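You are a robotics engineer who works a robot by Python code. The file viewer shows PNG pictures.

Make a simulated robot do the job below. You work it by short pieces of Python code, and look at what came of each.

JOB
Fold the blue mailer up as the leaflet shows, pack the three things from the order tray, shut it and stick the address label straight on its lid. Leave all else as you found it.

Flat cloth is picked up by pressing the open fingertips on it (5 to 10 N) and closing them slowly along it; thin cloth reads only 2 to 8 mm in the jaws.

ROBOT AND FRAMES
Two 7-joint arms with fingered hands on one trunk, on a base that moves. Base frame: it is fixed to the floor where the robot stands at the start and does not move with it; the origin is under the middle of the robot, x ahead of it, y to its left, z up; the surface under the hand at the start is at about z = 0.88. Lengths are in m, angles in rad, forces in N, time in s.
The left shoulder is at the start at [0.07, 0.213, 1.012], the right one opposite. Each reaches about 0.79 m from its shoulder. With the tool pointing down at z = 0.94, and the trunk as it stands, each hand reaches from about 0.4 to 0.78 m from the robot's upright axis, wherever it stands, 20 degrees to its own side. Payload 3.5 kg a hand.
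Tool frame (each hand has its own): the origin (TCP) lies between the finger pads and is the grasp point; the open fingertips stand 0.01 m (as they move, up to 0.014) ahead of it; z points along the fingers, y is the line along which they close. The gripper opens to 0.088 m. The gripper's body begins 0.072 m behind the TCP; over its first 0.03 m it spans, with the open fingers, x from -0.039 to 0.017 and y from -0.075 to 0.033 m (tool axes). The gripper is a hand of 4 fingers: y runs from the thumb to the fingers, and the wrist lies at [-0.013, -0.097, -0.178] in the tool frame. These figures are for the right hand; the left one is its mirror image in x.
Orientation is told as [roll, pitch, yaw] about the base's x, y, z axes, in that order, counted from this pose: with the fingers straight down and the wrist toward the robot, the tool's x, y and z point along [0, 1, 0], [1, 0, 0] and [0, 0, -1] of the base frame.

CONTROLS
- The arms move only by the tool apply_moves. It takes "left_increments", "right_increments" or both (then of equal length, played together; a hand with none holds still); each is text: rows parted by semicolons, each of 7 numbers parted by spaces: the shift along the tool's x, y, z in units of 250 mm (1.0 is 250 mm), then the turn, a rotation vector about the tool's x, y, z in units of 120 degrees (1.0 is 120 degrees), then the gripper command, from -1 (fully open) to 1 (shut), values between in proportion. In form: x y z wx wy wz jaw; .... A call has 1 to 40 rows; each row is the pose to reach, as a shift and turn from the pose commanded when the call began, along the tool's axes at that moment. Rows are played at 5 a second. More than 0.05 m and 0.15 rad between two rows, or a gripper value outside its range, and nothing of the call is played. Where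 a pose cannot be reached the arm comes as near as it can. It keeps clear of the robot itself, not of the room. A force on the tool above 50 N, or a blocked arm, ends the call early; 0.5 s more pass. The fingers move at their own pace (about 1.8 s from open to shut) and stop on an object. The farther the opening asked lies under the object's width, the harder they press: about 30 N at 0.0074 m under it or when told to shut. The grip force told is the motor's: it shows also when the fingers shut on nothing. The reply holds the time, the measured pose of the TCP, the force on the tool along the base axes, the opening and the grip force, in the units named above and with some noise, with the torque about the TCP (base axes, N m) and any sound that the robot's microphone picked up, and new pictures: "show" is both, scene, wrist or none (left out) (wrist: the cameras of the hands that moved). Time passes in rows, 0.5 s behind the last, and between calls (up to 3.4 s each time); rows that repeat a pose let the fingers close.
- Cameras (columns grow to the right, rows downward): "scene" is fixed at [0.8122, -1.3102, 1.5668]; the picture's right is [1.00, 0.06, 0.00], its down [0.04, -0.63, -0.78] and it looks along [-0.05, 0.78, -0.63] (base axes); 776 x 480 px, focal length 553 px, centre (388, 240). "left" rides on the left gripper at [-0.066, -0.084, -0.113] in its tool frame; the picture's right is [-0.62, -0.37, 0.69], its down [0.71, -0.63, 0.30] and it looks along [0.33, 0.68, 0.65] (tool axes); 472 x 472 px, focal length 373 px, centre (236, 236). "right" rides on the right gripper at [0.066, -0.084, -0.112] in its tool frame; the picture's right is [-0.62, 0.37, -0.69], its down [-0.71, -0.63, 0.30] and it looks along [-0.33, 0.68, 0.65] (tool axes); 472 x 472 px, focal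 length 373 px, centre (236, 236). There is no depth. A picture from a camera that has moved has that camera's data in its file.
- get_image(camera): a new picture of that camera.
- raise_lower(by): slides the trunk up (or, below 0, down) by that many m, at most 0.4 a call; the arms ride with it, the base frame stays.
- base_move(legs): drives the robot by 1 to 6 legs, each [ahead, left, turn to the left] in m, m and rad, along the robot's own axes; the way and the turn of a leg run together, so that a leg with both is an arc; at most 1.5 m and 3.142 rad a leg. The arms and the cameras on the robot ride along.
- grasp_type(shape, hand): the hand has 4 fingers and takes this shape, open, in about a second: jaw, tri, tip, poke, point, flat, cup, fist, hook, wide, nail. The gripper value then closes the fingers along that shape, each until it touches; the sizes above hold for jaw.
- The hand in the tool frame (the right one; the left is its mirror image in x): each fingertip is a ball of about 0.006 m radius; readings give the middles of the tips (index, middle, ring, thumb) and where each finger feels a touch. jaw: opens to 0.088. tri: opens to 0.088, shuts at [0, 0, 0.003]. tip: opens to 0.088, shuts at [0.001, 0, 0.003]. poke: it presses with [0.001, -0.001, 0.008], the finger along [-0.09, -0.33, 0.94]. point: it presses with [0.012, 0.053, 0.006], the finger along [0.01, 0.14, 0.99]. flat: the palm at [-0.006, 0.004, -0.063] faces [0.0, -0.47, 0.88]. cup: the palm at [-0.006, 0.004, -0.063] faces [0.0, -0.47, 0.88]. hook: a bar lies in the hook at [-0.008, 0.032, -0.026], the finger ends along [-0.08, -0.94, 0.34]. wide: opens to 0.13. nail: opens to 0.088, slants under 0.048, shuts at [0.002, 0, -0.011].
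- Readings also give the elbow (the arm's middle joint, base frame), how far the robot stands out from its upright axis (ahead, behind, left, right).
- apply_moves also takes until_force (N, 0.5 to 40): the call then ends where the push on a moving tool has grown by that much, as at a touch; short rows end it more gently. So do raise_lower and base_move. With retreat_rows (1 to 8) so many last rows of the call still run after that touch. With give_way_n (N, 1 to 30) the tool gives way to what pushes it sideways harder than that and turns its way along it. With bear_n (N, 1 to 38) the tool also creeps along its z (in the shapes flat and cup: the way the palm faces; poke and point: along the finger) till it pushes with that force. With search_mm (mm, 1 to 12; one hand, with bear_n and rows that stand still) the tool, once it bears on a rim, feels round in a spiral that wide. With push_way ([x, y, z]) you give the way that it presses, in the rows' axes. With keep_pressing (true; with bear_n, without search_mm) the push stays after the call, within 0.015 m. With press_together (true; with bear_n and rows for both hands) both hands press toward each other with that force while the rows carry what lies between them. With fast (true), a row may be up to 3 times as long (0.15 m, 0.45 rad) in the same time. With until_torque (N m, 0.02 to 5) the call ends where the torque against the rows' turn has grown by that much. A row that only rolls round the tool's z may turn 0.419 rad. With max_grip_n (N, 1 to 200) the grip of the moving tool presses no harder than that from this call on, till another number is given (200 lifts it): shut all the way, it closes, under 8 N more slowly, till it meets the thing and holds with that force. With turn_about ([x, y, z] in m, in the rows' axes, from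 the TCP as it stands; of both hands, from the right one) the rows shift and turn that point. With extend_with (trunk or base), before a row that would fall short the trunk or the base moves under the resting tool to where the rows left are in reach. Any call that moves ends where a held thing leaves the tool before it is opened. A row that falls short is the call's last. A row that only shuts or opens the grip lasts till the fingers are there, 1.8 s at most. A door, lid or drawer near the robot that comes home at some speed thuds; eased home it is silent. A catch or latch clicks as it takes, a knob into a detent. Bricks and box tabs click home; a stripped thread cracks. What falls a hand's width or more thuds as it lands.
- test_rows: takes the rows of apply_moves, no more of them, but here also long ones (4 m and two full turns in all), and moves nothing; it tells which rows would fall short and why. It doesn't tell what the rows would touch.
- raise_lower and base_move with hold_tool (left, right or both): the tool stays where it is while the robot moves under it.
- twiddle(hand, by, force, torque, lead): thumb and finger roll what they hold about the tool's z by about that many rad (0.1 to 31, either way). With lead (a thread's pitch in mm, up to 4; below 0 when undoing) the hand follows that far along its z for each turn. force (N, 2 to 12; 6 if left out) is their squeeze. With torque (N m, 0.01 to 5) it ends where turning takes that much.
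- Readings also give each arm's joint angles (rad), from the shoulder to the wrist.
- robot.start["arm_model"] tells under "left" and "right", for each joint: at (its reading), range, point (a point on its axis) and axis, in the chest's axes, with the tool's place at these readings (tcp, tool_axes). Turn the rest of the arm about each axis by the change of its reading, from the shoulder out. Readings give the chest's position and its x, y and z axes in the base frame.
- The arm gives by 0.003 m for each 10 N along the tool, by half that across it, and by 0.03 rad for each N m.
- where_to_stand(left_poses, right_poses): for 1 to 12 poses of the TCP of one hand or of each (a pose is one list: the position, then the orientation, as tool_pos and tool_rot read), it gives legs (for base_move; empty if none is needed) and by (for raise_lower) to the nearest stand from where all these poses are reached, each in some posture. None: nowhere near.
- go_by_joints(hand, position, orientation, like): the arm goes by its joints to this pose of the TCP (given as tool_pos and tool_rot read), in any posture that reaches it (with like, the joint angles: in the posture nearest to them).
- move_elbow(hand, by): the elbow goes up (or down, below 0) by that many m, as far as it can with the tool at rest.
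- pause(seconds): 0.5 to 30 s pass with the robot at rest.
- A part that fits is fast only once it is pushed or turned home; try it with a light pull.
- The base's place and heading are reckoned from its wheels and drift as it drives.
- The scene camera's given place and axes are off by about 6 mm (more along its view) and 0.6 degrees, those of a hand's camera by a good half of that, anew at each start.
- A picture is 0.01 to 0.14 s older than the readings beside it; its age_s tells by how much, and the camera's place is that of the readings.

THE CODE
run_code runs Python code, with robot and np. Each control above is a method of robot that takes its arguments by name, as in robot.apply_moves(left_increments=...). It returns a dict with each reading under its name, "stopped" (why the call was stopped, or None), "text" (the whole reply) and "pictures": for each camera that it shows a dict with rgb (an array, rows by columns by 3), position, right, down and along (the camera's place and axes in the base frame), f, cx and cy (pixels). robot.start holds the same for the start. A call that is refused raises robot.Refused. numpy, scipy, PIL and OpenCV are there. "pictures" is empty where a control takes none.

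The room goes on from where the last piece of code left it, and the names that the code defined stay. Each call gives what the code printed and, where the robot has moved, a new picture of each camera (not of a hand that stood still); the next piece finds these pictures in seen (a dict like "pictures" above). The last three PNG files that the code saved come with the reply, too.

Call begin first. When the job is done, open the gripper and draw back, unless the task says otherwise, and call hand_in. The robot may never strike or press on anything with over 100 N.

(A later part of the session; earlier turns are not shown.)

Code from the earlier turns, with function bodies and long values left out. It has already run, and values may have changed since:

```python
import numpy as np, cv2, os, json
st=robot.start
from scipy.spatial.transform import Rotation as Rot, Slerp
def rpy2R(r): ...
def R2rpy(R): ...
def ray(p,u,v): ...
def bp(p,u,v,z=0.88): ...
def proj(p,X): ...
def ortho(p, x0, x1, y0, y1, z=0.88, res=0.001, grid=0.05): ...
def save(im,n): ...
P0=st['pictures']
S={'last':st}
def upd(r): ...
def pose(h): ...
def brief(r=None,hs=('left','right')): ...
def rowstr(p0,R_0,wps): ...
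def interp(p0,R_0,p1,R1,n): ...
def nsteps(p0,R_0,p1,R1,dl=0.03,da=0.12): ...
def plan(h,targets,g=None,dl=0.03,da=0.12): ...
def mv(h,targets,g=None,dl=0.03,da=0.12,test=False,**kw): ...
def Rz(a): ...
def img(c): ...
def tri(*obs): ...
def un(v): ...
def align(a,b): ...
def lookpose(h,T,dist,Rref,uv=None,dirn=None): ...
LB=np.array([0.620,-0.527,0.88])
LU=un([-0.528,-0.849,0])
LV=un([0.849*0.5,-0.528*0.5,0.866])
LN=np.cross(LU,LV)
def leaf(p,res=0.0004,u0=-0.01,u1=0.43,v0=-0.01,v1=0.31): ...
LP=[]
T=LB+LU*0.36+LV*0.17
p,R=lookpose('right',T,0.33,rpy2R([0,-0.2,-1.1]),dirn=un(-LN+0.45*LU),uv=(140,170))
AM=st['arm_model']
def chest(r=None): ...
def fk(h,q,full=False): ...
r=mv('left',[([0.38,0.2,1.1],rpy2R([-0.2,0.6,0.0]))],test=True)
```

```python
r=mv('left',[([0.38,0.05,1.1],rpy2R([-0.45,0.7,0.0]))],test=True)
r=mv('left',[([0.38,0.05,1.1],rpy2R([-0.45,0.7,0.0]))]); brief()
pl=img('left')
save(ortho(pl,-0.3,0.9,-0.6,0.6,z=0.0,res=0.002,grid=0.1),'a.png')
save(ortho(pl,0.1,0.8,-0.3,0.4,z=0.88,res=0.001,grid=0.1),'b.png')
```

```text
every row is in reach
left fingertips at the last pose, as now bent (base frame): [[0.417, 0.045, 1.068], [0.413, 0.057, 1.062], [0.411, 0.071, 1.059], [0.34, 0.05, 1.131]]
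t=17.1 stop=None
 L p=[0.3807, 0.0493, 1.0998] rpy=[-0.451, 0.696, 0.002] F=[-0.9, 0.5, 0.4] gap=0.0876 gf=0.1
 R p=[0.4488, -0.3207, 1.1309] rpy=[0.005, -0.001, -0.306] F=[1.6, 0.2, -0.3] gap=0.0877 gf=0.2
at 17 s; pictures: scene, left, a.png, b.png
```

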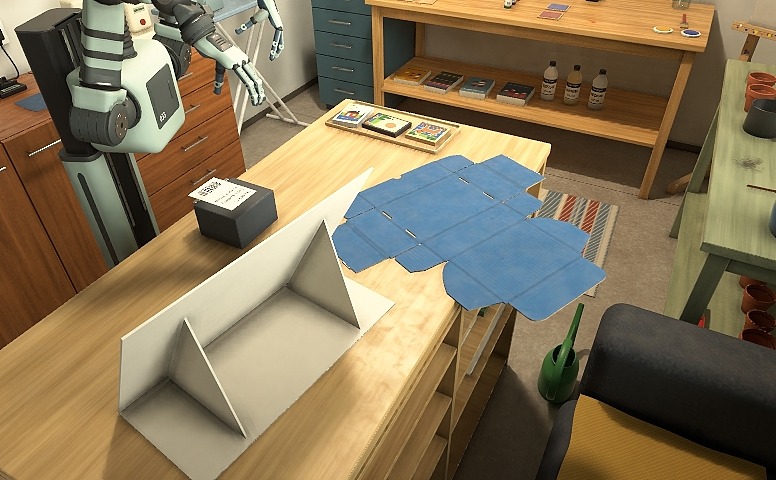

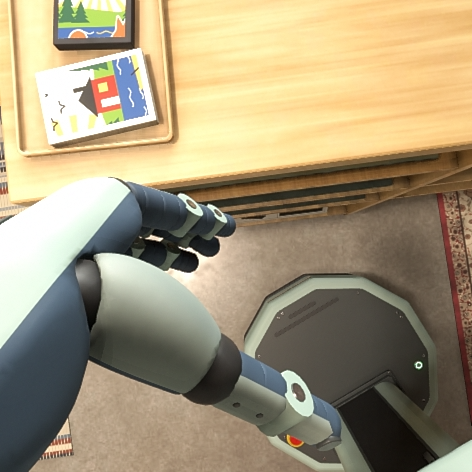

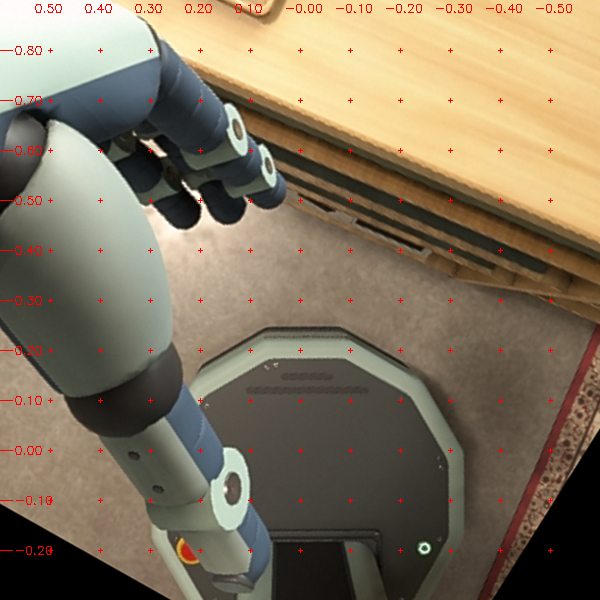

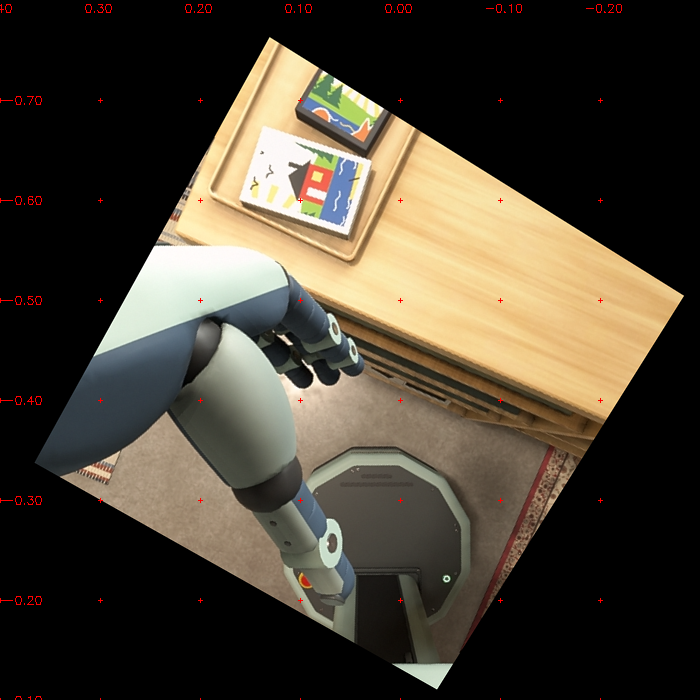

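```python
def zoom(p,u0,v0,u1,v1,k=4,step=20):
    rgb=p['rgb'] if isinstance(p,dict) else p
    im=cv2.resize(rgb[v0:v1,u0:u1],None,fx=k,fy=k,interpolation=cv2.INTER_CUBIC).copy()
    if step:
        for u in range((u0//step+1)*step,u1,step):
            c=int((u-u0+0.5)*k); cv2.line(im,(c,0),(c,8),(255,0,0),1); cv2.putText(im,str(u),(c-12,20),0,0.4,(255,0,0),1)
        for v in range((v0//step+1)*step,v1,step):
            c=int((v-v0+0.5)*k); cv2.line(im,(0,c),(8,c),(255,0,0),1); cv2.putText(im,str(v),(10,c+4),0,0.4,(255,0,0),1)
    return im
pr=img('right')
A=P0['right']
print(tri((A,182,116),(P0['scene'],387,215),(pr,161,151)))
print(tri((A,223,133),(P0['scene'],411,233),(pr,204,152)))
print(tri((P0['left'],406,35),(P0['scene'],397,177),(pr,58,62)))
print(tri((P0['left'],406,35),(pr,58,62)))
for z in (0.85,0.86,0.87,0.88):
    print(z,bp(P0['left'],406,35,z),bp(P0['scene'],397,177,z),bp(pr,58,62,z))
```

```text
(array([ 0.75324497, -0.36602791,  0.87157048]), [[0.3, 2.6], [1.0, -1.5], [-1.1, 0.2]])
(array([ 0.80552637, -0.42851553,  0.87421882]), [[0.1, 2.4], [0.8, -1.4], [-0.8, -0.3]])
(array([ 0.76662387, -0.21326155,  0.86928912]), [[-1.8, 0.5], [0.8, -1.2], [0.4, 4.5]])
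(array([ 0.7591328 , -0.21108213,  0.8784448 ]), [[-2.0, -1.5], [-1.2, 2.0]])
0.85 [ 0.78537481 -0.22247698  0.85      ] [ 0.76387137 -0.18825988  0.85      ] [ 0.79187606 -0.20902701  0.85      ]
0.86 [ 0.7748108  -0.21824052  0.86      ] [ 0.7645456  -0.20391195  0.86      ] [ 0.78167915 -0.2096594   0.86      ]
0.87 [ 0.76424679 -0.21400406  0.87      ] [ 0.76521982 -0.21956401  0.87      ] [ 0.77148223 -0.21029179  0.87      ]
0.88 [ 0.75368278 -0.20976761  0.88      ] [ 0.76589405 -0.23521608  0.88      ] [ 0.76128532 -0.21092418  0.88      ]
at 17 s; pictures: none, as the robot has not moved
```

```python
r=mv('left',[([0.48,0.14,1.15],rpy2R([0,0,0]))]); 
r=mv('right',[([0.48,-0.16,1.15],rpy2R([0,0,0]))]); brief()
r=upd(robot.base_move(legs=[[0,0,-0.41],[0.11,0.02,0]])); print(r['text'])
```

```text
t=20.2 stop=None
 L p=[0.4804, 0.1407, 1.1497] rpy=[0.0, 0.001, -0.002] F=[0.4, 0.2, 1.1] gap=0.0876 gf=0.0
 R p=[0.4489, -0.3191, 1.1307] rpy=[0.004, 0.0, -0.297] F=[0.6, 0.1, 0.0] gap=0.0877 gf=0.1
  > right hand out of reach, approached as far as the arm can: row 1 (row 1: the arm would meet the robot's body; short by 0.023 m and 0.052 rad)
clock: 23.4
left_tool_pos: [0.6017, -0.0841, 1.1504]
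left_tool_rot: [0.002, 0.003, -0.406]
left_contact_force: [-1.2, 0.0, 0.5]
left_moment: [0.01, -0.01, -0.01]
left_finger_gap: 0.0876
left_gripper_force: 0.0
left_shape: jaw
left_fingertips: [[-0.005, 0.0485, 0.002], [0.0085, 0.0497, 0.0028], [0.0229, 0.0499, -0.0004], [-0.0006, -0.0503, 0.0011]]
left_joint angles: [2.965, 0.255, 0.759, 1.508, 1.04, -0.752, -0.419]
left_elbow: [0.3419, 0.1668, 1.2927]
right_tool_pos: [0.3926, -0.4963, 1.1316]
right_tool_rot: [0.004, -0.001, -0.701]
right_contact_force: [0.8, 1.2, -0.3]
right_moment: [-0.02, -0.05, -0.03]
right_finger_gap: 0.0877
right_gripper_force: 0.1
right_shape: jaw
right_fingertips: [[0.0053, 0.0489, 0.0027], [-0.0096, 0.0509, 0.0031], [-0.0236, 0.0494, -0.0004], [-0.0008, -0.0504, 0.0011]]
right_joint angles: [2.96, -0.349, -0.937, 1.691, -0.944, -0.707, 0.426]
right_elbow: [0.1793, -0.2009, 1.2893]
trunk travel left (down, up): [-0.575, 0.265]
robot x, y, heading: [0.1071, -0.0254, -0.411]
stands out: [0.543, 0.265, 0.342, 0.366]
chest position: [0.1075, -0.025, 1.0124]
chest axes: [[0.9186, -0.3951, -0.0015], [0.3951, 0.9186, 0.0001], [0.0013, -0.0007, 1.0]]
at 23 s; pictures: scene, right, left
```

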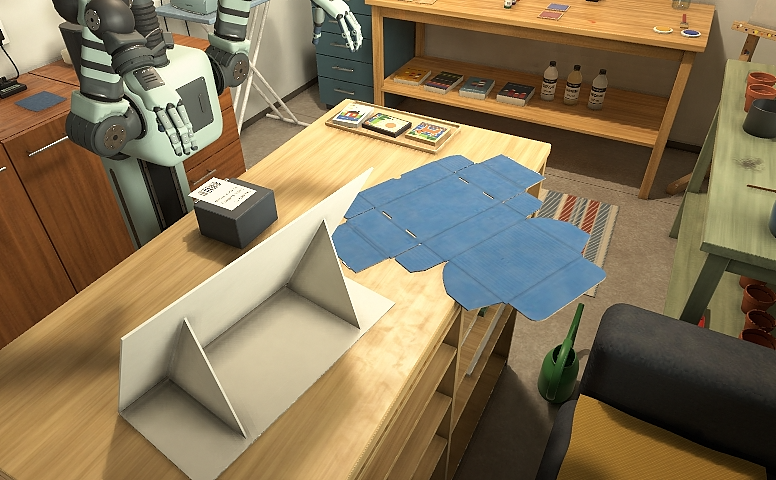

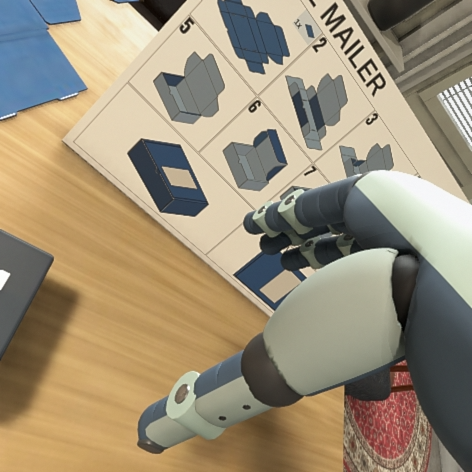

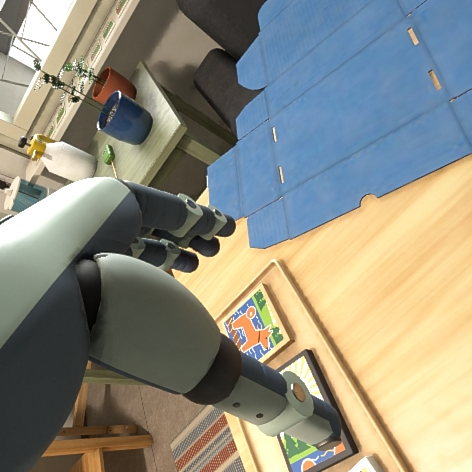

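```python
TW=Rz(0.41)   # base -> table frame
def pose(h):
    r=S['last']; return TW@np.array(r[h+'_tool_pos'],float), TW@rpy2R(r[h+'_tool_rot'])
def force(h,r=None):
    r=r or S['last']; return TW@np.array(r[h+'_contact_force'])
def chest(r=None):
    r=r or S['last']; return TW@np.array(r['chest position']), TW@np.array(r['chest axes']).T
def cvp(p):
    q=dict(p)
    for k in ('position','right','down','along'): q[k]=TW@np.array(p[k])
    return q
def img(c): return cvp(robot.get_image(camera=c)['pictures'][c])
def brief(r=None,hs=('left','right')):
    r=r or S['last']
    s='t=%.1f stop=%s'%(r['clock'],r['stopped'])
    for h in hs:
        s+='\n %s p=%s rpy=%s F=%s gap=%.4f gf=%.1f q=%s'%(h[0].upper(),np.round(TW@np.array(r[h+'_tool_pos']),4).tolist(),np.round(R2rpy(TW@rpy2R(r[h+'_tool_rot'])),3).tolist(),np.round(force(h,r),1).tolist(),r[h+'_finger_gap'],r[h+'_gripper_force'],np.round(r[h+'_joint angles'],2).tolist())
    print(s)
    for l in r['text'].split('\n'):
        if any(w in l for w in ('sound','heard','short','touch','click','thud','mean')): print('  >',l)
LO=np.array([x[0] for x in AM['left']['range']]); HI=np.array([x[1] for x in AM['left']['range']])
def rodr(a,t):
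    K=np.array([[0,-a[2],a[1]],[a[2],0,-a[0]],[-a[1],a[0],0]]); return np.eye(3)+np.sin(t)*K+(1-np.cos(t))*K@K
AMn={h:dict(P=np.array(AM[h]['point']),A=np.array([un(a) for a in AM[h]['axis']]),at=np.array(AM[h]['at']),tcp=np.array(AM[h]['tcp']),T=np.array(AM[h]['tool_axes']).T) for h in AM}
def fk(h,q,full=False):
    m=AMn[h]; R=np.eye(3); t=np.zeros(3); pts=[]; axs=[]
    for i in range(7):
        p=m['P'][i]; a=m['A'][i]
        pts.append(R@p+t); axs.append(R@a)
        Ri=rodr(a,q[i]-m['at'][i]); t=R@(p-Ri@p)+t; R=R@Ri
    P=R@m['tcp']+t; RR=R@m['T']
    return (P,RR,np.array(pts),np.array(axs)) if full else (P,RR)
def ik(h,p,R,q0,ch=None,it=60,center=0.0):
    c,C=ch or chest(); pt=C.T@(np.array(p)-c); Rt=C.T@R; q=np.array(q0,float)
    for k in range(it):
        P,RR,pts,axs=fk(h,q,True)
        e=np.r_[pt-P,0.2*Rot.from_matrix(Rt@RR.T).as_rotvec()]
        J=np.vstack([np.cross(axs,P-pts).T,0.2*axs.T])
        w=np.ones(7); dq=J.T@np.linalg.solve(J@J.T+1e-4*np.eye(6),e)
        bad=((q<=LO+0.021)&(dq<0))|((q>=HI-0.021)&(dq>0)); 
        if bad.any():
            J=J*(~bad); dq=J.T@np.linalg.solve(J@J.T+1e-4*np.eye(6),e)
        if center and k<it-10:
            g=-((q-(LO+HI)/2)/((HI-LO)/2))**5*center; dq+=g-np.linalg.pinv(J)@J@g
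        elif np.linalg.norm(e)<2e-4: break
        q=np.clip(q+dq*min(1,0.3/max(1e-9,np.abs(dq).max())),LO+0.02,HI-0.02)
    return q,np.linalg.norm(e),c+(C@pts.T).T
rng=np.random.default_rng(0)
def iks(h,p,R,ch=None,n=12,center=0.0):
    out=[]
    for i in range(n):
        q,e,pts=ik(h,p,R,LO+(HI-LO)*rng.random(7),ch,center=center)
        if e<1e-3: out.append((q,pts))
    return out
print(chest())
for dz in (0,0.13,0.25):
    c,C=chest(); ch=(c+[0,0,dz],C)
    for p in ([0.65,-0.05,0.9],[0.8,-0.05,0.9]):
        so=iks('right',p,rpy2R([0,0,0.2]),ch,n=14)
        print(dz,p)
        for q,pts in sorted(so,key=lambda s:s[1][3][2])[::2]: print('   ',np.round(q,2),np.round(pts[3],2))
```

```text
(array([0.10855572, 0.01992248, 1.0124    ]), array([[ 9.99957733e-01, -3.80809159e-03,  1.47128360e-03],
       [ 3.80809159e-03,  9.99957733e-01, -1.23792450e-04],
       [-1.50000000e-03,  1.00000000e-04,  1.00000000e+00]]))
0 [0.65, -0.05, 0.9]
    [ 1.85  0.46  1.69  1.69  1.45  0.28 -0.55] [ 0.44 -0.3   1.09]
    [ 1.86  0.46  1.67  1.7   1.44  0.28 -0.55] [ 0.44 -0.3   1.09]
    [ 2.49  0.21  0.69  1.82  0.61 -0.1  -0.2 ] [ 0.37 -0.23  1.23]
0 [0.8, -0.05, 0.9]
    [ 1.81  0.04  1.58  0.53  1.17  0.08 -1.29] [ 0.46 -0.17  1.08]
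    [ 2.15 -0.05  0.44  0.96  0.38 -0.51 -0.33] [ 0.44 -0.16  1.15]
0.13 [0.65, -0.05, 0.9]
    [ 0.6   0.05  2.55  1.79 -0.86  1.73  2.73] [ 0.36 -0.19  0.91]
    [ 0.77  0.12  2.31  1.69 -1.45  1.83  2.39] [ 0.4  -0.2   0.94]
    [ 1.49  0.5   1.7   1.73  1.29  0.59 -0.67] [ 0.45 -0.31  1.12]
0.13 [0.8, -0.05, 0.9]
    [ 1.9  -0.02  0.5   0.96  0.38 -0.26 -0.39] [ 0.46 -0.17  1.21]
    [ 1.93 -0.33 -0.31  0.97 -0.33 -0.27  0.35] [ 0.45 -0.1   1.22]
    [ 1.94 -0.3  -0.2   0.98 -0.24 -0.29  0.26] [ 0.45 -0.11  1.22]
    [ 1.95 -0.25 -0.08  0.99 -0.13 -0.3   0.14] [ 0.45 -0.12  1.22]
    [ 1.95 -0.2   0.05  0.99 -0.02 -0.31  0.02] [ 0.46 -0.13  1.22]
0.25 [0.65, -0.05, 0.9]
    [ 1.22  0.51  1.62  1.6   0.89  0.75 -0.99] [ 0.43 -0.31  1.17]
    [ 1.79  0.21  0.7   1.65  0.5   0.45 -0.4 ] [ 0.47 -0.23  1.31]
    [ 1.99 -0.37 -0.    1.68 -0.04  0.35  0.2 ] [ 0.44 -0.08  1.35]
0.25 [0.8, -0.05, 0.9]
    [ 1.25  0.05  1.85  0.47  0.69  0.38 -1.69] [ 0.46 -0.18  1.18]
    [ 1.51 -0.03  0.69  0.63  0.43 -0.15 -0.66] [ 0.47 -0.16  1.22]
    [ 1.59 -0.16  0.16  0.71  0.11 -0.23 -0.15] [ 0.47 -0.14  1.24]
at 23 s; pictures: none, as the robot has not moved
```

```python
r=upd(robot.raise_lower(by=0.14)); brief()
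r=mv('right',[([0.64,-0.25,1.2],rpy2R([0,0.1,0.1])),([0.66,-0.10,1.14],rpy2R([0,0.25,0.1]))],test=True)
r=mv('left',[([0.66,0.2,1.14],rpy2R([0,0.25,-0.1]))],test=True)
```

```text
t=25.6 stop=None
 L p=[0.587, 0.1619, 1.2898] rpy=[0.002, 0.005, 0.004] F=[0.7, 0.1, -0.2] gap=0.0876 gf=0.1 q=[2.96, 0.26, 0.77, 1.51, 1.05, -0.75, -0.42]
 R p=[0.5591, -0.2971, 1.271] rpy=[0.002, 0.001, -0.289] F=[-1.5, 0.4, 0.9] gap=0.0877 gf=0.0 q=[2.96, -0.35, -0.94, 1.69, -0.95, -0.7, 0.42]
every row is in reach
right fingertips at the last pose, as now bent (base frame): [[0.612, -0.365, 1.127], [0.608, -0.379, 1.126], [0.604, -0.392, 1.129], [0.519, -0.34, 1.152]]
every row is in reach
left fingertips at the last pose, as now bent (base frame): [[0.722, -0.107, 1.127], [0.73, -0.095, 1.126], [0.737, -0.083, 1.129], [0.641, -0.055, 1.152]]
at 26 s; pictures: scene, right, left
```

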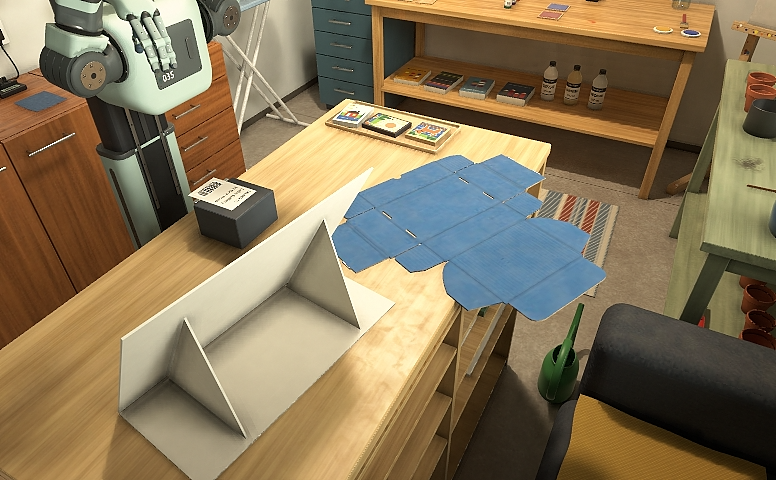

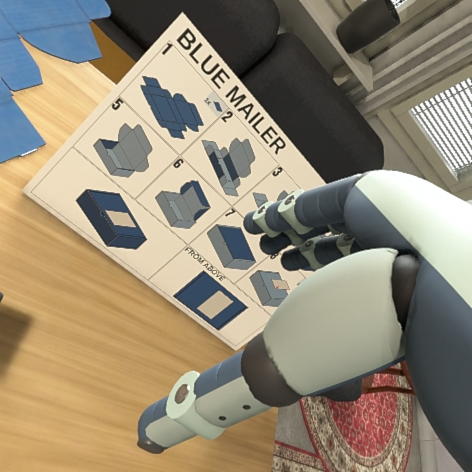

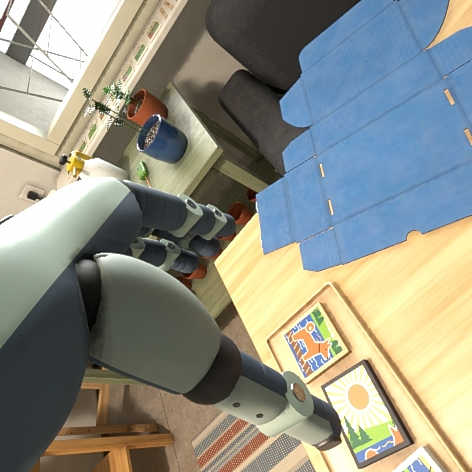

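```python
r=mv('right',[([0.64,-0.25,1.2],rpy2R([0,0.1,0.1])),([0.70,-0.10,1.14],rpy2R([0,0.15,0.15]))])
r=mv('left',[([0.72,0.22,1.14],rpy2R([0,0.15,-0.1]))]); brief()
pr=img('right'); pl=img('left'); V1=[pr,pl]
save(ortho(pr,0.6,1.3,-0.35,0.45,z=0.882,res=0.0008),'a.png')
save(ortho(pl,0.6,1.3,-0.35,0.45,z=0.882,res=0.0008),'b.png')
```

```text
t=30.5 stop=None
 L p=[0.7178, 0.2203, 1.139] rpy=[0.002, 0.148, -0.103] F=[-0.3, -1.1, 0.6] gap=0.0876 gf=0.1 q=[2.47, 0.27, 0.61, 1.22, 0.81, -0.66, -0.65]
 R p=[0.7004, -0.099, 1.1411] rpy=[0.0, 0.148, 0.147] F=[0.7, 0.7, 0.0] gap=0.0877 gf=0.1 q=[2.61, -0.3, -0.3, 1.34, -0.64, -0.68, 0.41]
at 31 s; pictures: scene, right, left, a.png, b.png
```

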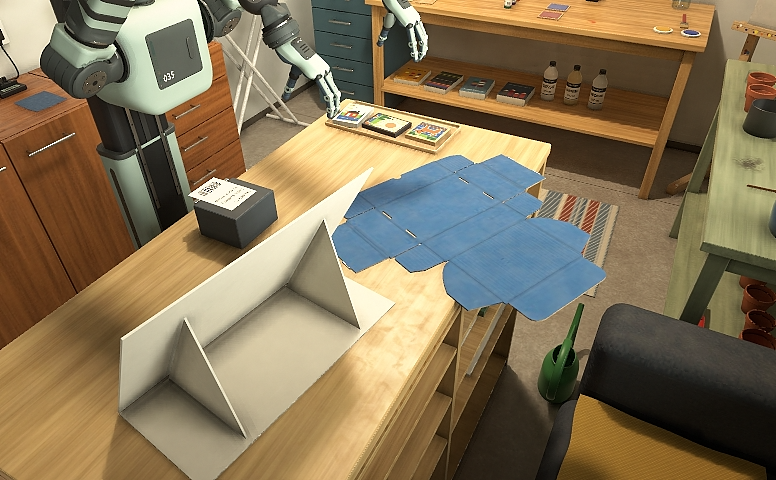

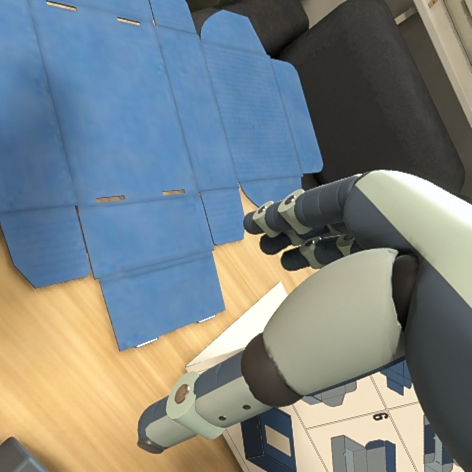

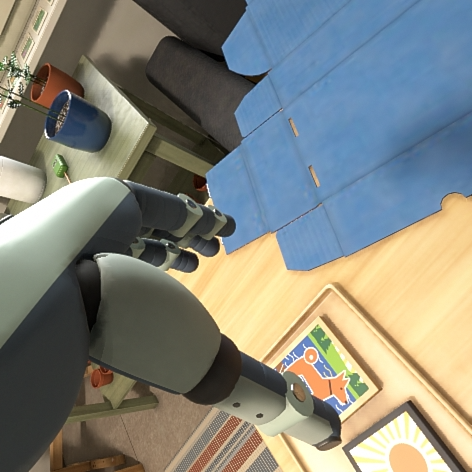

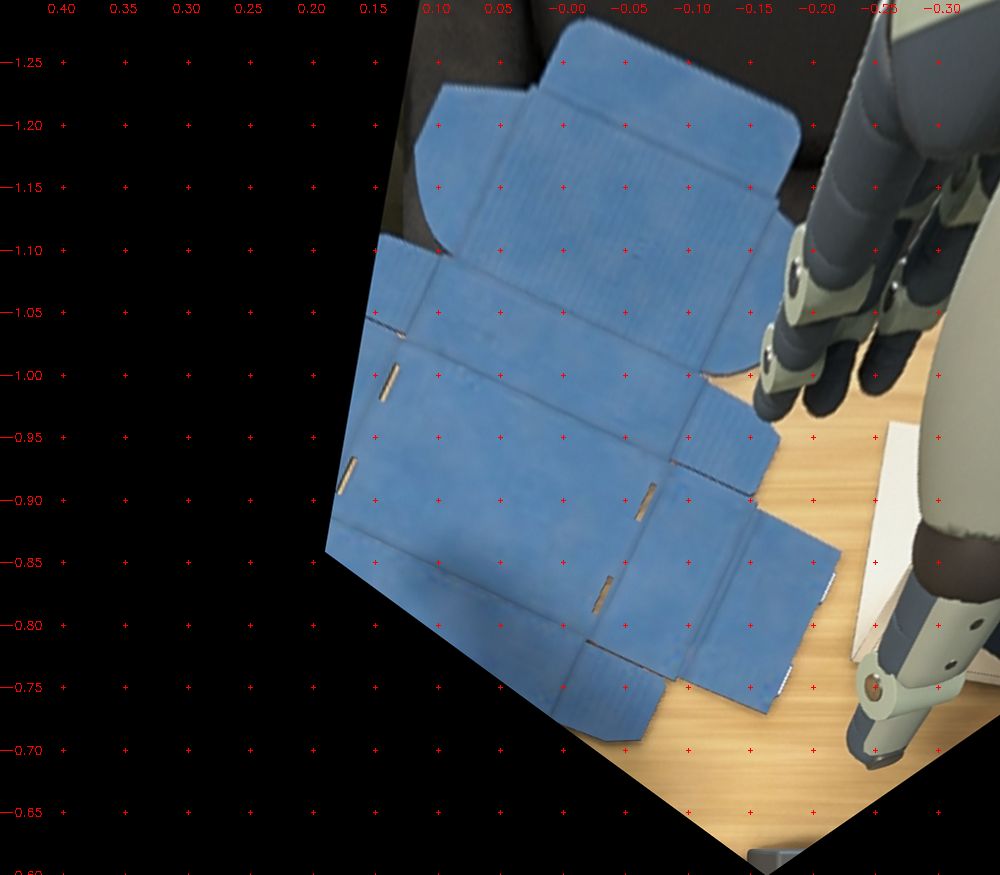

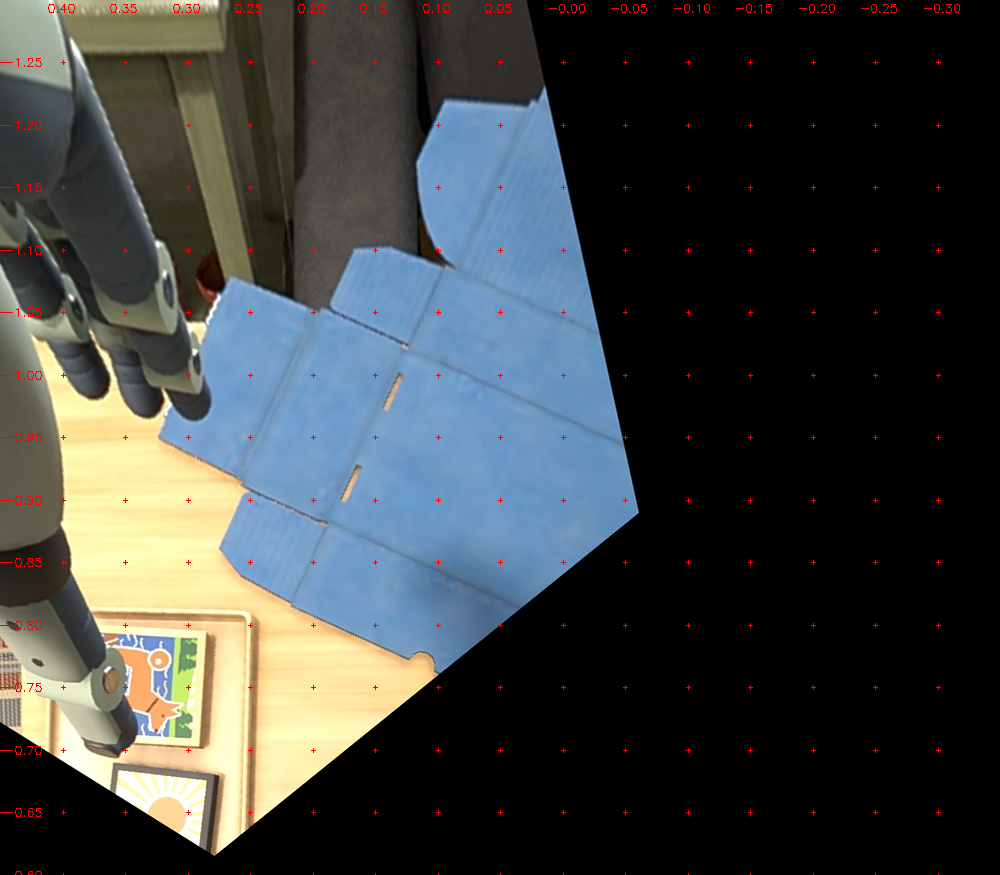

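```python
ims=[]
for sh in ('nail','tip','poke','point','flat','hook'):
    r=upd(robot.grasp_type(shape=sh,hand='right'))
    print(sh,r['right_fingertips'],r['right_finger_gap'])
    a=img('right')['rgb']; b=img('scene')['rgb']
    ims.append(np.vstack([a,cv2.resize(b[10:140,245:375],(472,472),interpolation=cv2.INTER_CUBIC)]))
save(np.hstack(ims[:3]),'a.png'); save(np.hstack(ims[3:]),'b.png')
r=upd(robot.grasp_type(shape='nail',hand='right'))
for g in (-0.5,0,0.3,0.6,0.8,1):
    r=mv('right',[(None,None,g)],max_grip_n=5); print(g,r['right_fingertips'],r['right_finger_gap'])
```

```text
nail [[0.0013, 0.0489, 0.0022], [-0.0068, -0.0022, -0.0378], [-0.0211, -0.0066, -0.0422], [-0.0008, -0.0504, 0.0011]] 0.0881
tip [[0.0006, 0.0486, 0.0016], [-0.0071, -0.0026, -0.0387], [-0.0205, -0.0052, -0.0462], [-0.0008, -0.0504, 0.0011]] 0.0881
poke [[0.0007, 0.007, 0.0041], [-0.0076, -0.0031, -0.037], [-0.0215, -0.0058, -0.0406], [0.0087, 0.0018, -0.0329]] 0.0
point [[0.0108, 0.0546, -0.0005], [-0.008, -0.007, -0.0433], [-0.0209, -0.009, -0.0469], [0.0145, 0.0279, -0.0237]] 0.0
flat [[0.0101, 0.0789, -0.0185], [-0.0093, 0.0852, -0.0131], [-0.0274, 0.0752, -0.0131], [0.0342, 0.0476, -0.0388]] 0.0807
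hook [[0.0064, 0.0289, -0.0124], [-0.0089, 0.034, -0.008], [-0.0243, 0.0272, -0.0125], [0.0414, 0.0423, -0.0366]] 0.0401
-0.5 [[-0.0002, 0.0374, 0.0027], [-0.0075, -0.0027, -0.0398], [-0.0215, -0.0063, -0.0468], [0.0005, -0.0376, 0.0014]] 0.0689
0 [[-0.001, 0.0285, -0.0103], [-0.0075, -0.0033, -0.0392], [-0.0212, -0.0058, -0.0464], [0.0001, -0.0283, -0.0114]] 0.043
0.3 [[0.0015, 0.0206, -0.0111], [-0.0075, -0.0033, -0.0392], [-0.0212, -0.0058, -0.0464], [0.0021, -0.0227, -0.0114]] 0.0311
0.6 [[0.0023, 0.0124, -0.0111], [-0.007, -0.003, -0.0395], [-0.0209, -0.0063, -0.0469], [0.0014, -0.0152, -0.0114]] 0.0179
0.8 [[0.0032, 0.01, -0.0105], [-0.007, -0.003, -0.0395], [-0.0209, -0.0063, -0.0469], [0.0021, -0.0108, -0.0122]] 0.0092
1 [[0.0033, 0.0039, -0.0098], [-0.007, -0.003, -0.0395], [-0.0212, -0.0064, -0.0462], [0.0017, -0.0055, -0.0107]] 0.0
at 46 s; pictures: scene, right, a.png, b.png
```

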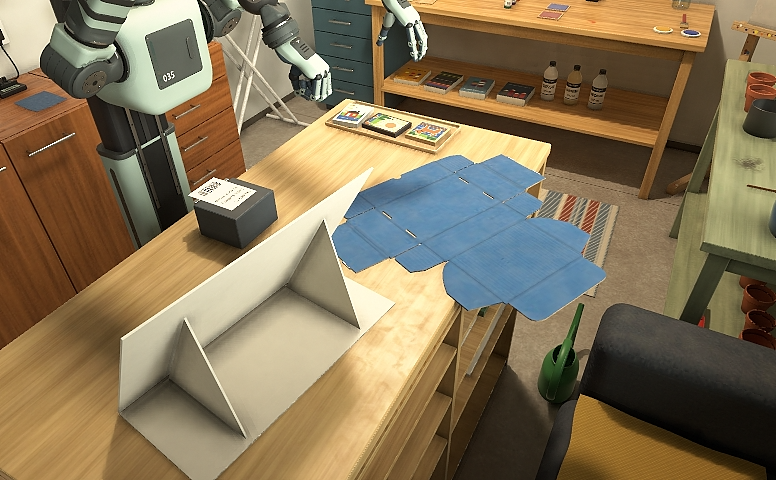

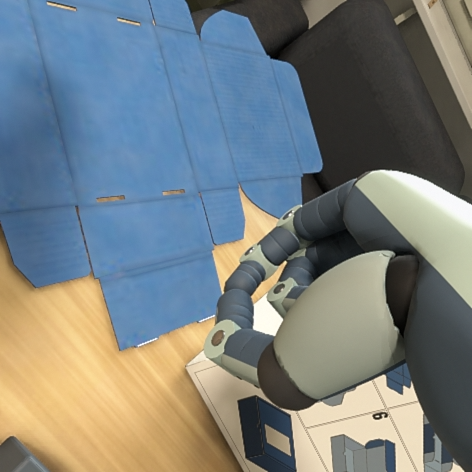

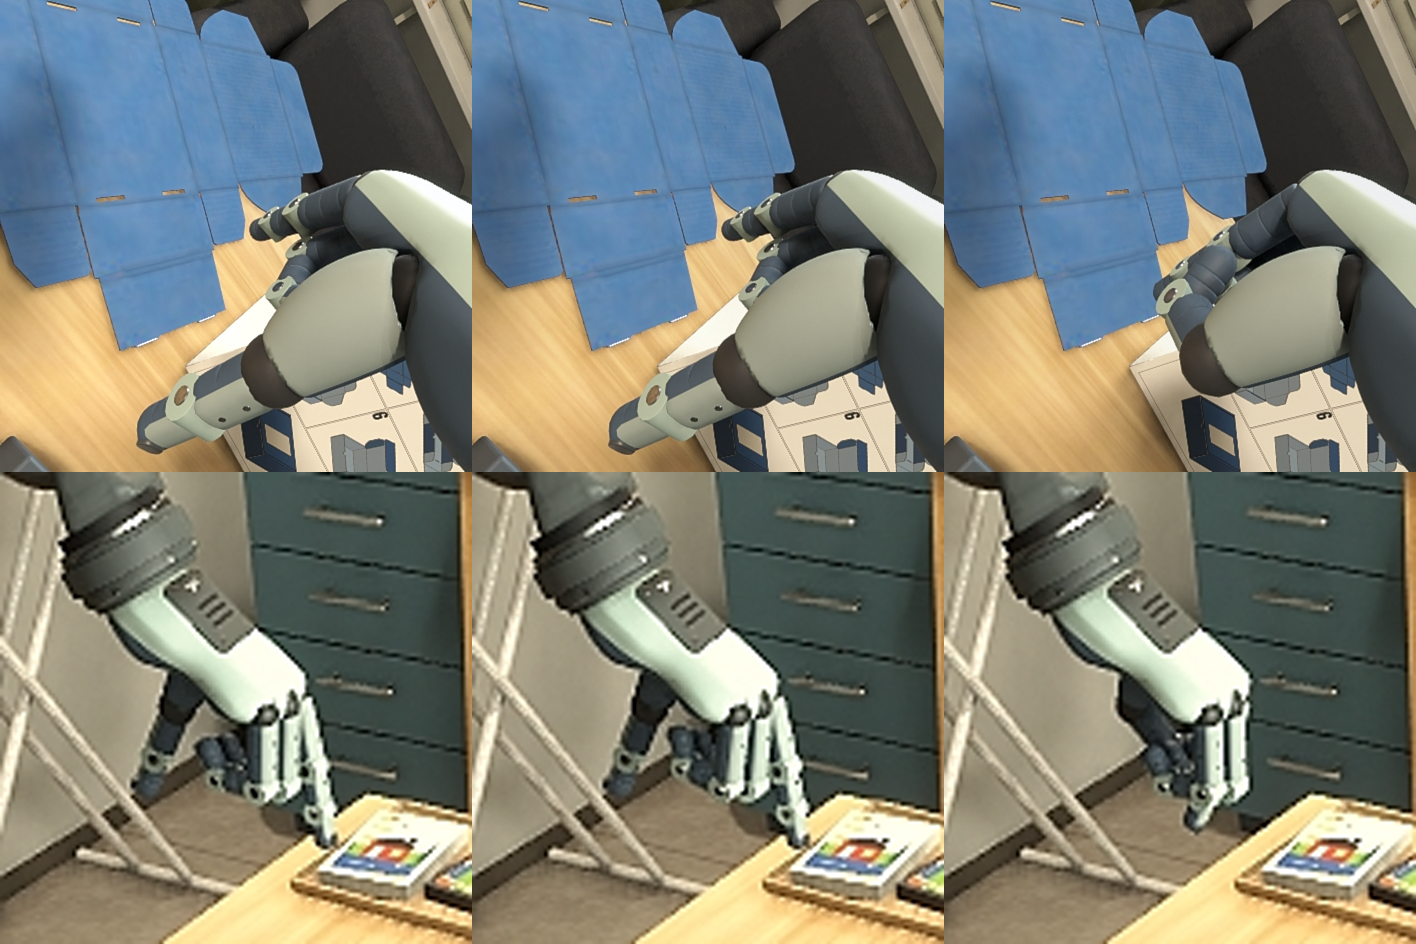

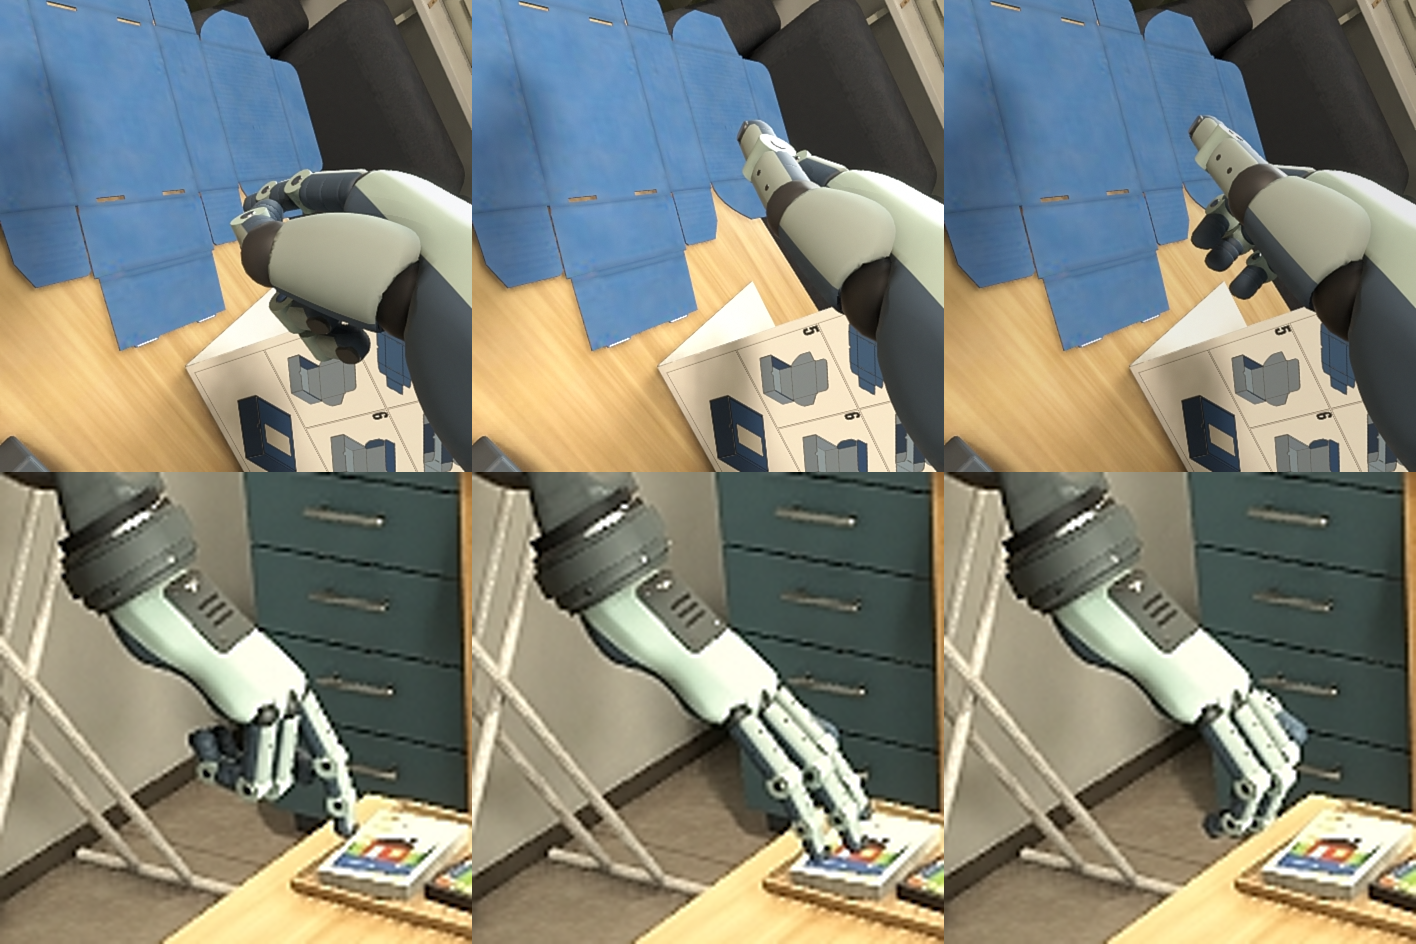

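```python
r=mv('right',[(None,None,-1)],max_grip_n=200)
r=upd(robot.grasp_type(shape='jaw',hand='right'))
PARK={'left':([0.60,0.33,1.13],rpy2R([0,0,0])),'right':([0.58,-0.27,1.13],rpy2R([0,0,0]))}
mv('left',[PARK['left']])
CV={'left':[],'right':[]}
def snap(h):
    r=upd(robot.pause(seconds=0.5)); p=img(h); p['tool']=pose(h); return p
cand=[([0.72,-0.03,1.05],[0,0.1,0.5]),([0.74,0.02,1.02],[0.2,0.3,0.8]),([0.70,0.05,1.06],[0.1,0.2,0.0]),([0.78,-0.05,1.0],[0,0.3,0.3]),([0.66,0.0,0.98],[0,-0.25,0.2]),([0.76,-0.08,1.08],[0.3,0.35,0.4])]
for p,e in cand:
    r=mv('right',[(p,rpy2R(e))]); brief(hs=['right']); CV['right'].append(snap('right'))
mv('right',[PARK['right']])
cand=[([0.72,0.15,1.05],[0,0.1,-0.5]),([0.74,0.10,1.02],[-0.2,0.3,-0.8]),([0.72,0.08,1.06],[-0.1,0.2,0.0]),([0.80,0.17,1.0],[0,0.3,-0.3]),([0.66,0.12,0.98],[0,-0.25,-0.2]),([0.78,0.2,1.08],[-0.3,0.35,-0.4])]
for p,e in cand:
    r=mv('left',[(p,rpy2R(e))]); brief(hs=['left']); CV['left'].append(snap('left'))
for h,n in (('right','a.png'),('left','b.png')):
    a=[p['rgb'] for p in CV[h]]; save(np.vstack([np.hstack(a[:3]),np.hstack(a[3:])]),n)
```

```text
t=56.1 stop=None
 R p=[0.7213, -0.0288, 1.0512] rpy=[0.001, 0.103, 0.495] F=[0.6, 0.1, -0.6] gap=0.0789 gf=0.0 q=[2.43, -0.25, -0.06, 1.32, -0.45, -0.51, 0.03]
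t=59.5 stop=None
 R p=[0.7438, 0.0194, 1.0203] rpy=[0.199, 0.298, 0.803] F=[0.8, 0.8, -0.2] gap=0.0789 gf=0.1 q=[1.81, -0.17, 0.28, 0.3, -0.36, -1.28, -0.14]
t=64.6 stop=None
 R p=[0.6972, 0.0471, 1.0594] rpy=[0.097, 0.204, -0.006] F=[0.2, -1.3, -0.2] gap=0.0789 gf=0.1 q=[2.32, -0.15, 0.72, 1.17, 0.71, -0.61, -0.02]
t=68.7 stop=None
 R p=[0.7798, -0.0501, 1.0041] rpy=[0.006, 0.296, 0.297] F=[0.6, -0.5, -0.4] gap=0.0789 gf=0.1 q=[1.95, -0.16, 0.33, 0.57, 0.4, -0.99, -0.44]
t=72.8 stop=None
 R p=[0.6602, -0.0025, 0.9784] rpy=[0.001, -0.254, 0.202] F=[-0.2, -0.1, -0.3] gap=0.0789 gf=0.1 q=[2.31, 0.1, 0.73, 1.94, 0.62, 0.44, -0.04]
t=76.7 stop=None
 R p=[0.7594, -0.0787, 1.0779] rpy=[0.299, 0.349, 0.405] F=[-0.4, -0.1, 0.4] gap=0.0789 gf=0.1 q=[2.0, -0.0, 0.44, 0.46, 0.32, -1.31, -0.43]
t=84.2 stop=None
 L p=[0.722, 0.152, 1.0493] rpy=[-0.005, 0.099, -0.499] F=[-0.7, -0.4, -0.6] gap=0.0875 gf=0.0 q=[2.27, 0.34, 0.76, 1.35, 0.63, -0.46, -0.86]
t=87.9 stop=None
 L p=[0.7407, 0.1015, 1.0189] rpy=[-0.198, 0.302, -0.799] F=[-0.8, -0.1, 0.6] gap=0.0875 gf=0.1 q=[1.96, -0.02, 0.57, 0.6, 0.49, -1.16, -0.99]
t=91.8 stop=None
 L p=[0.7198, 0.08, 1.0594] rpy=[-0.101, 0.199, 0.003] F=[-0.5, 0.7, -0.1] gap=0.0875 gf=0.1 q=[2.22, 0.1, 0.88, 1.16, 0.93, -0.47, -0.36]
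t=95.7 stop=None
 L p=[0.8008, 0.1705, 0.9977] rpy=[-0.003, 0.303, -0.299] F=[-0.2, -1.2, 0.1] gap=0.0875 gf=0.0 q=[1.77, -0.08, 0.2, 0.23, 0.29, -1.19, -0.51]
t=100.4 stop=None
 L p=[0.6596, 0.1203, 0.9817] rpy=[0.002, -0.256, -0.202] F=[-0.6, -0.1, 0.0] gap=0.0875 gf=0.0 q=[2.07, 0.58, 1.07, 2.02, 0.84, 0.55, -0.45]
t=104.6 stop=None
 L p=[0.7731, 0.1927, 1.0719] rpy=[-0.269, 0.311, -0.377] F=[-0.1, -0.0, 0.4] gap=0.0875 gf=0.1 q=[1.89, 0.06, 0.39, 0.24, 0.37, -1.4, -0.61]
  > left hand out of reach, approached as far as the arm can: row 6 (row 6: the arm is stretched; short by 0.013 m and 0.052 rad)
at 107 s; pictures: scene, right, left, a.png, b.png
```

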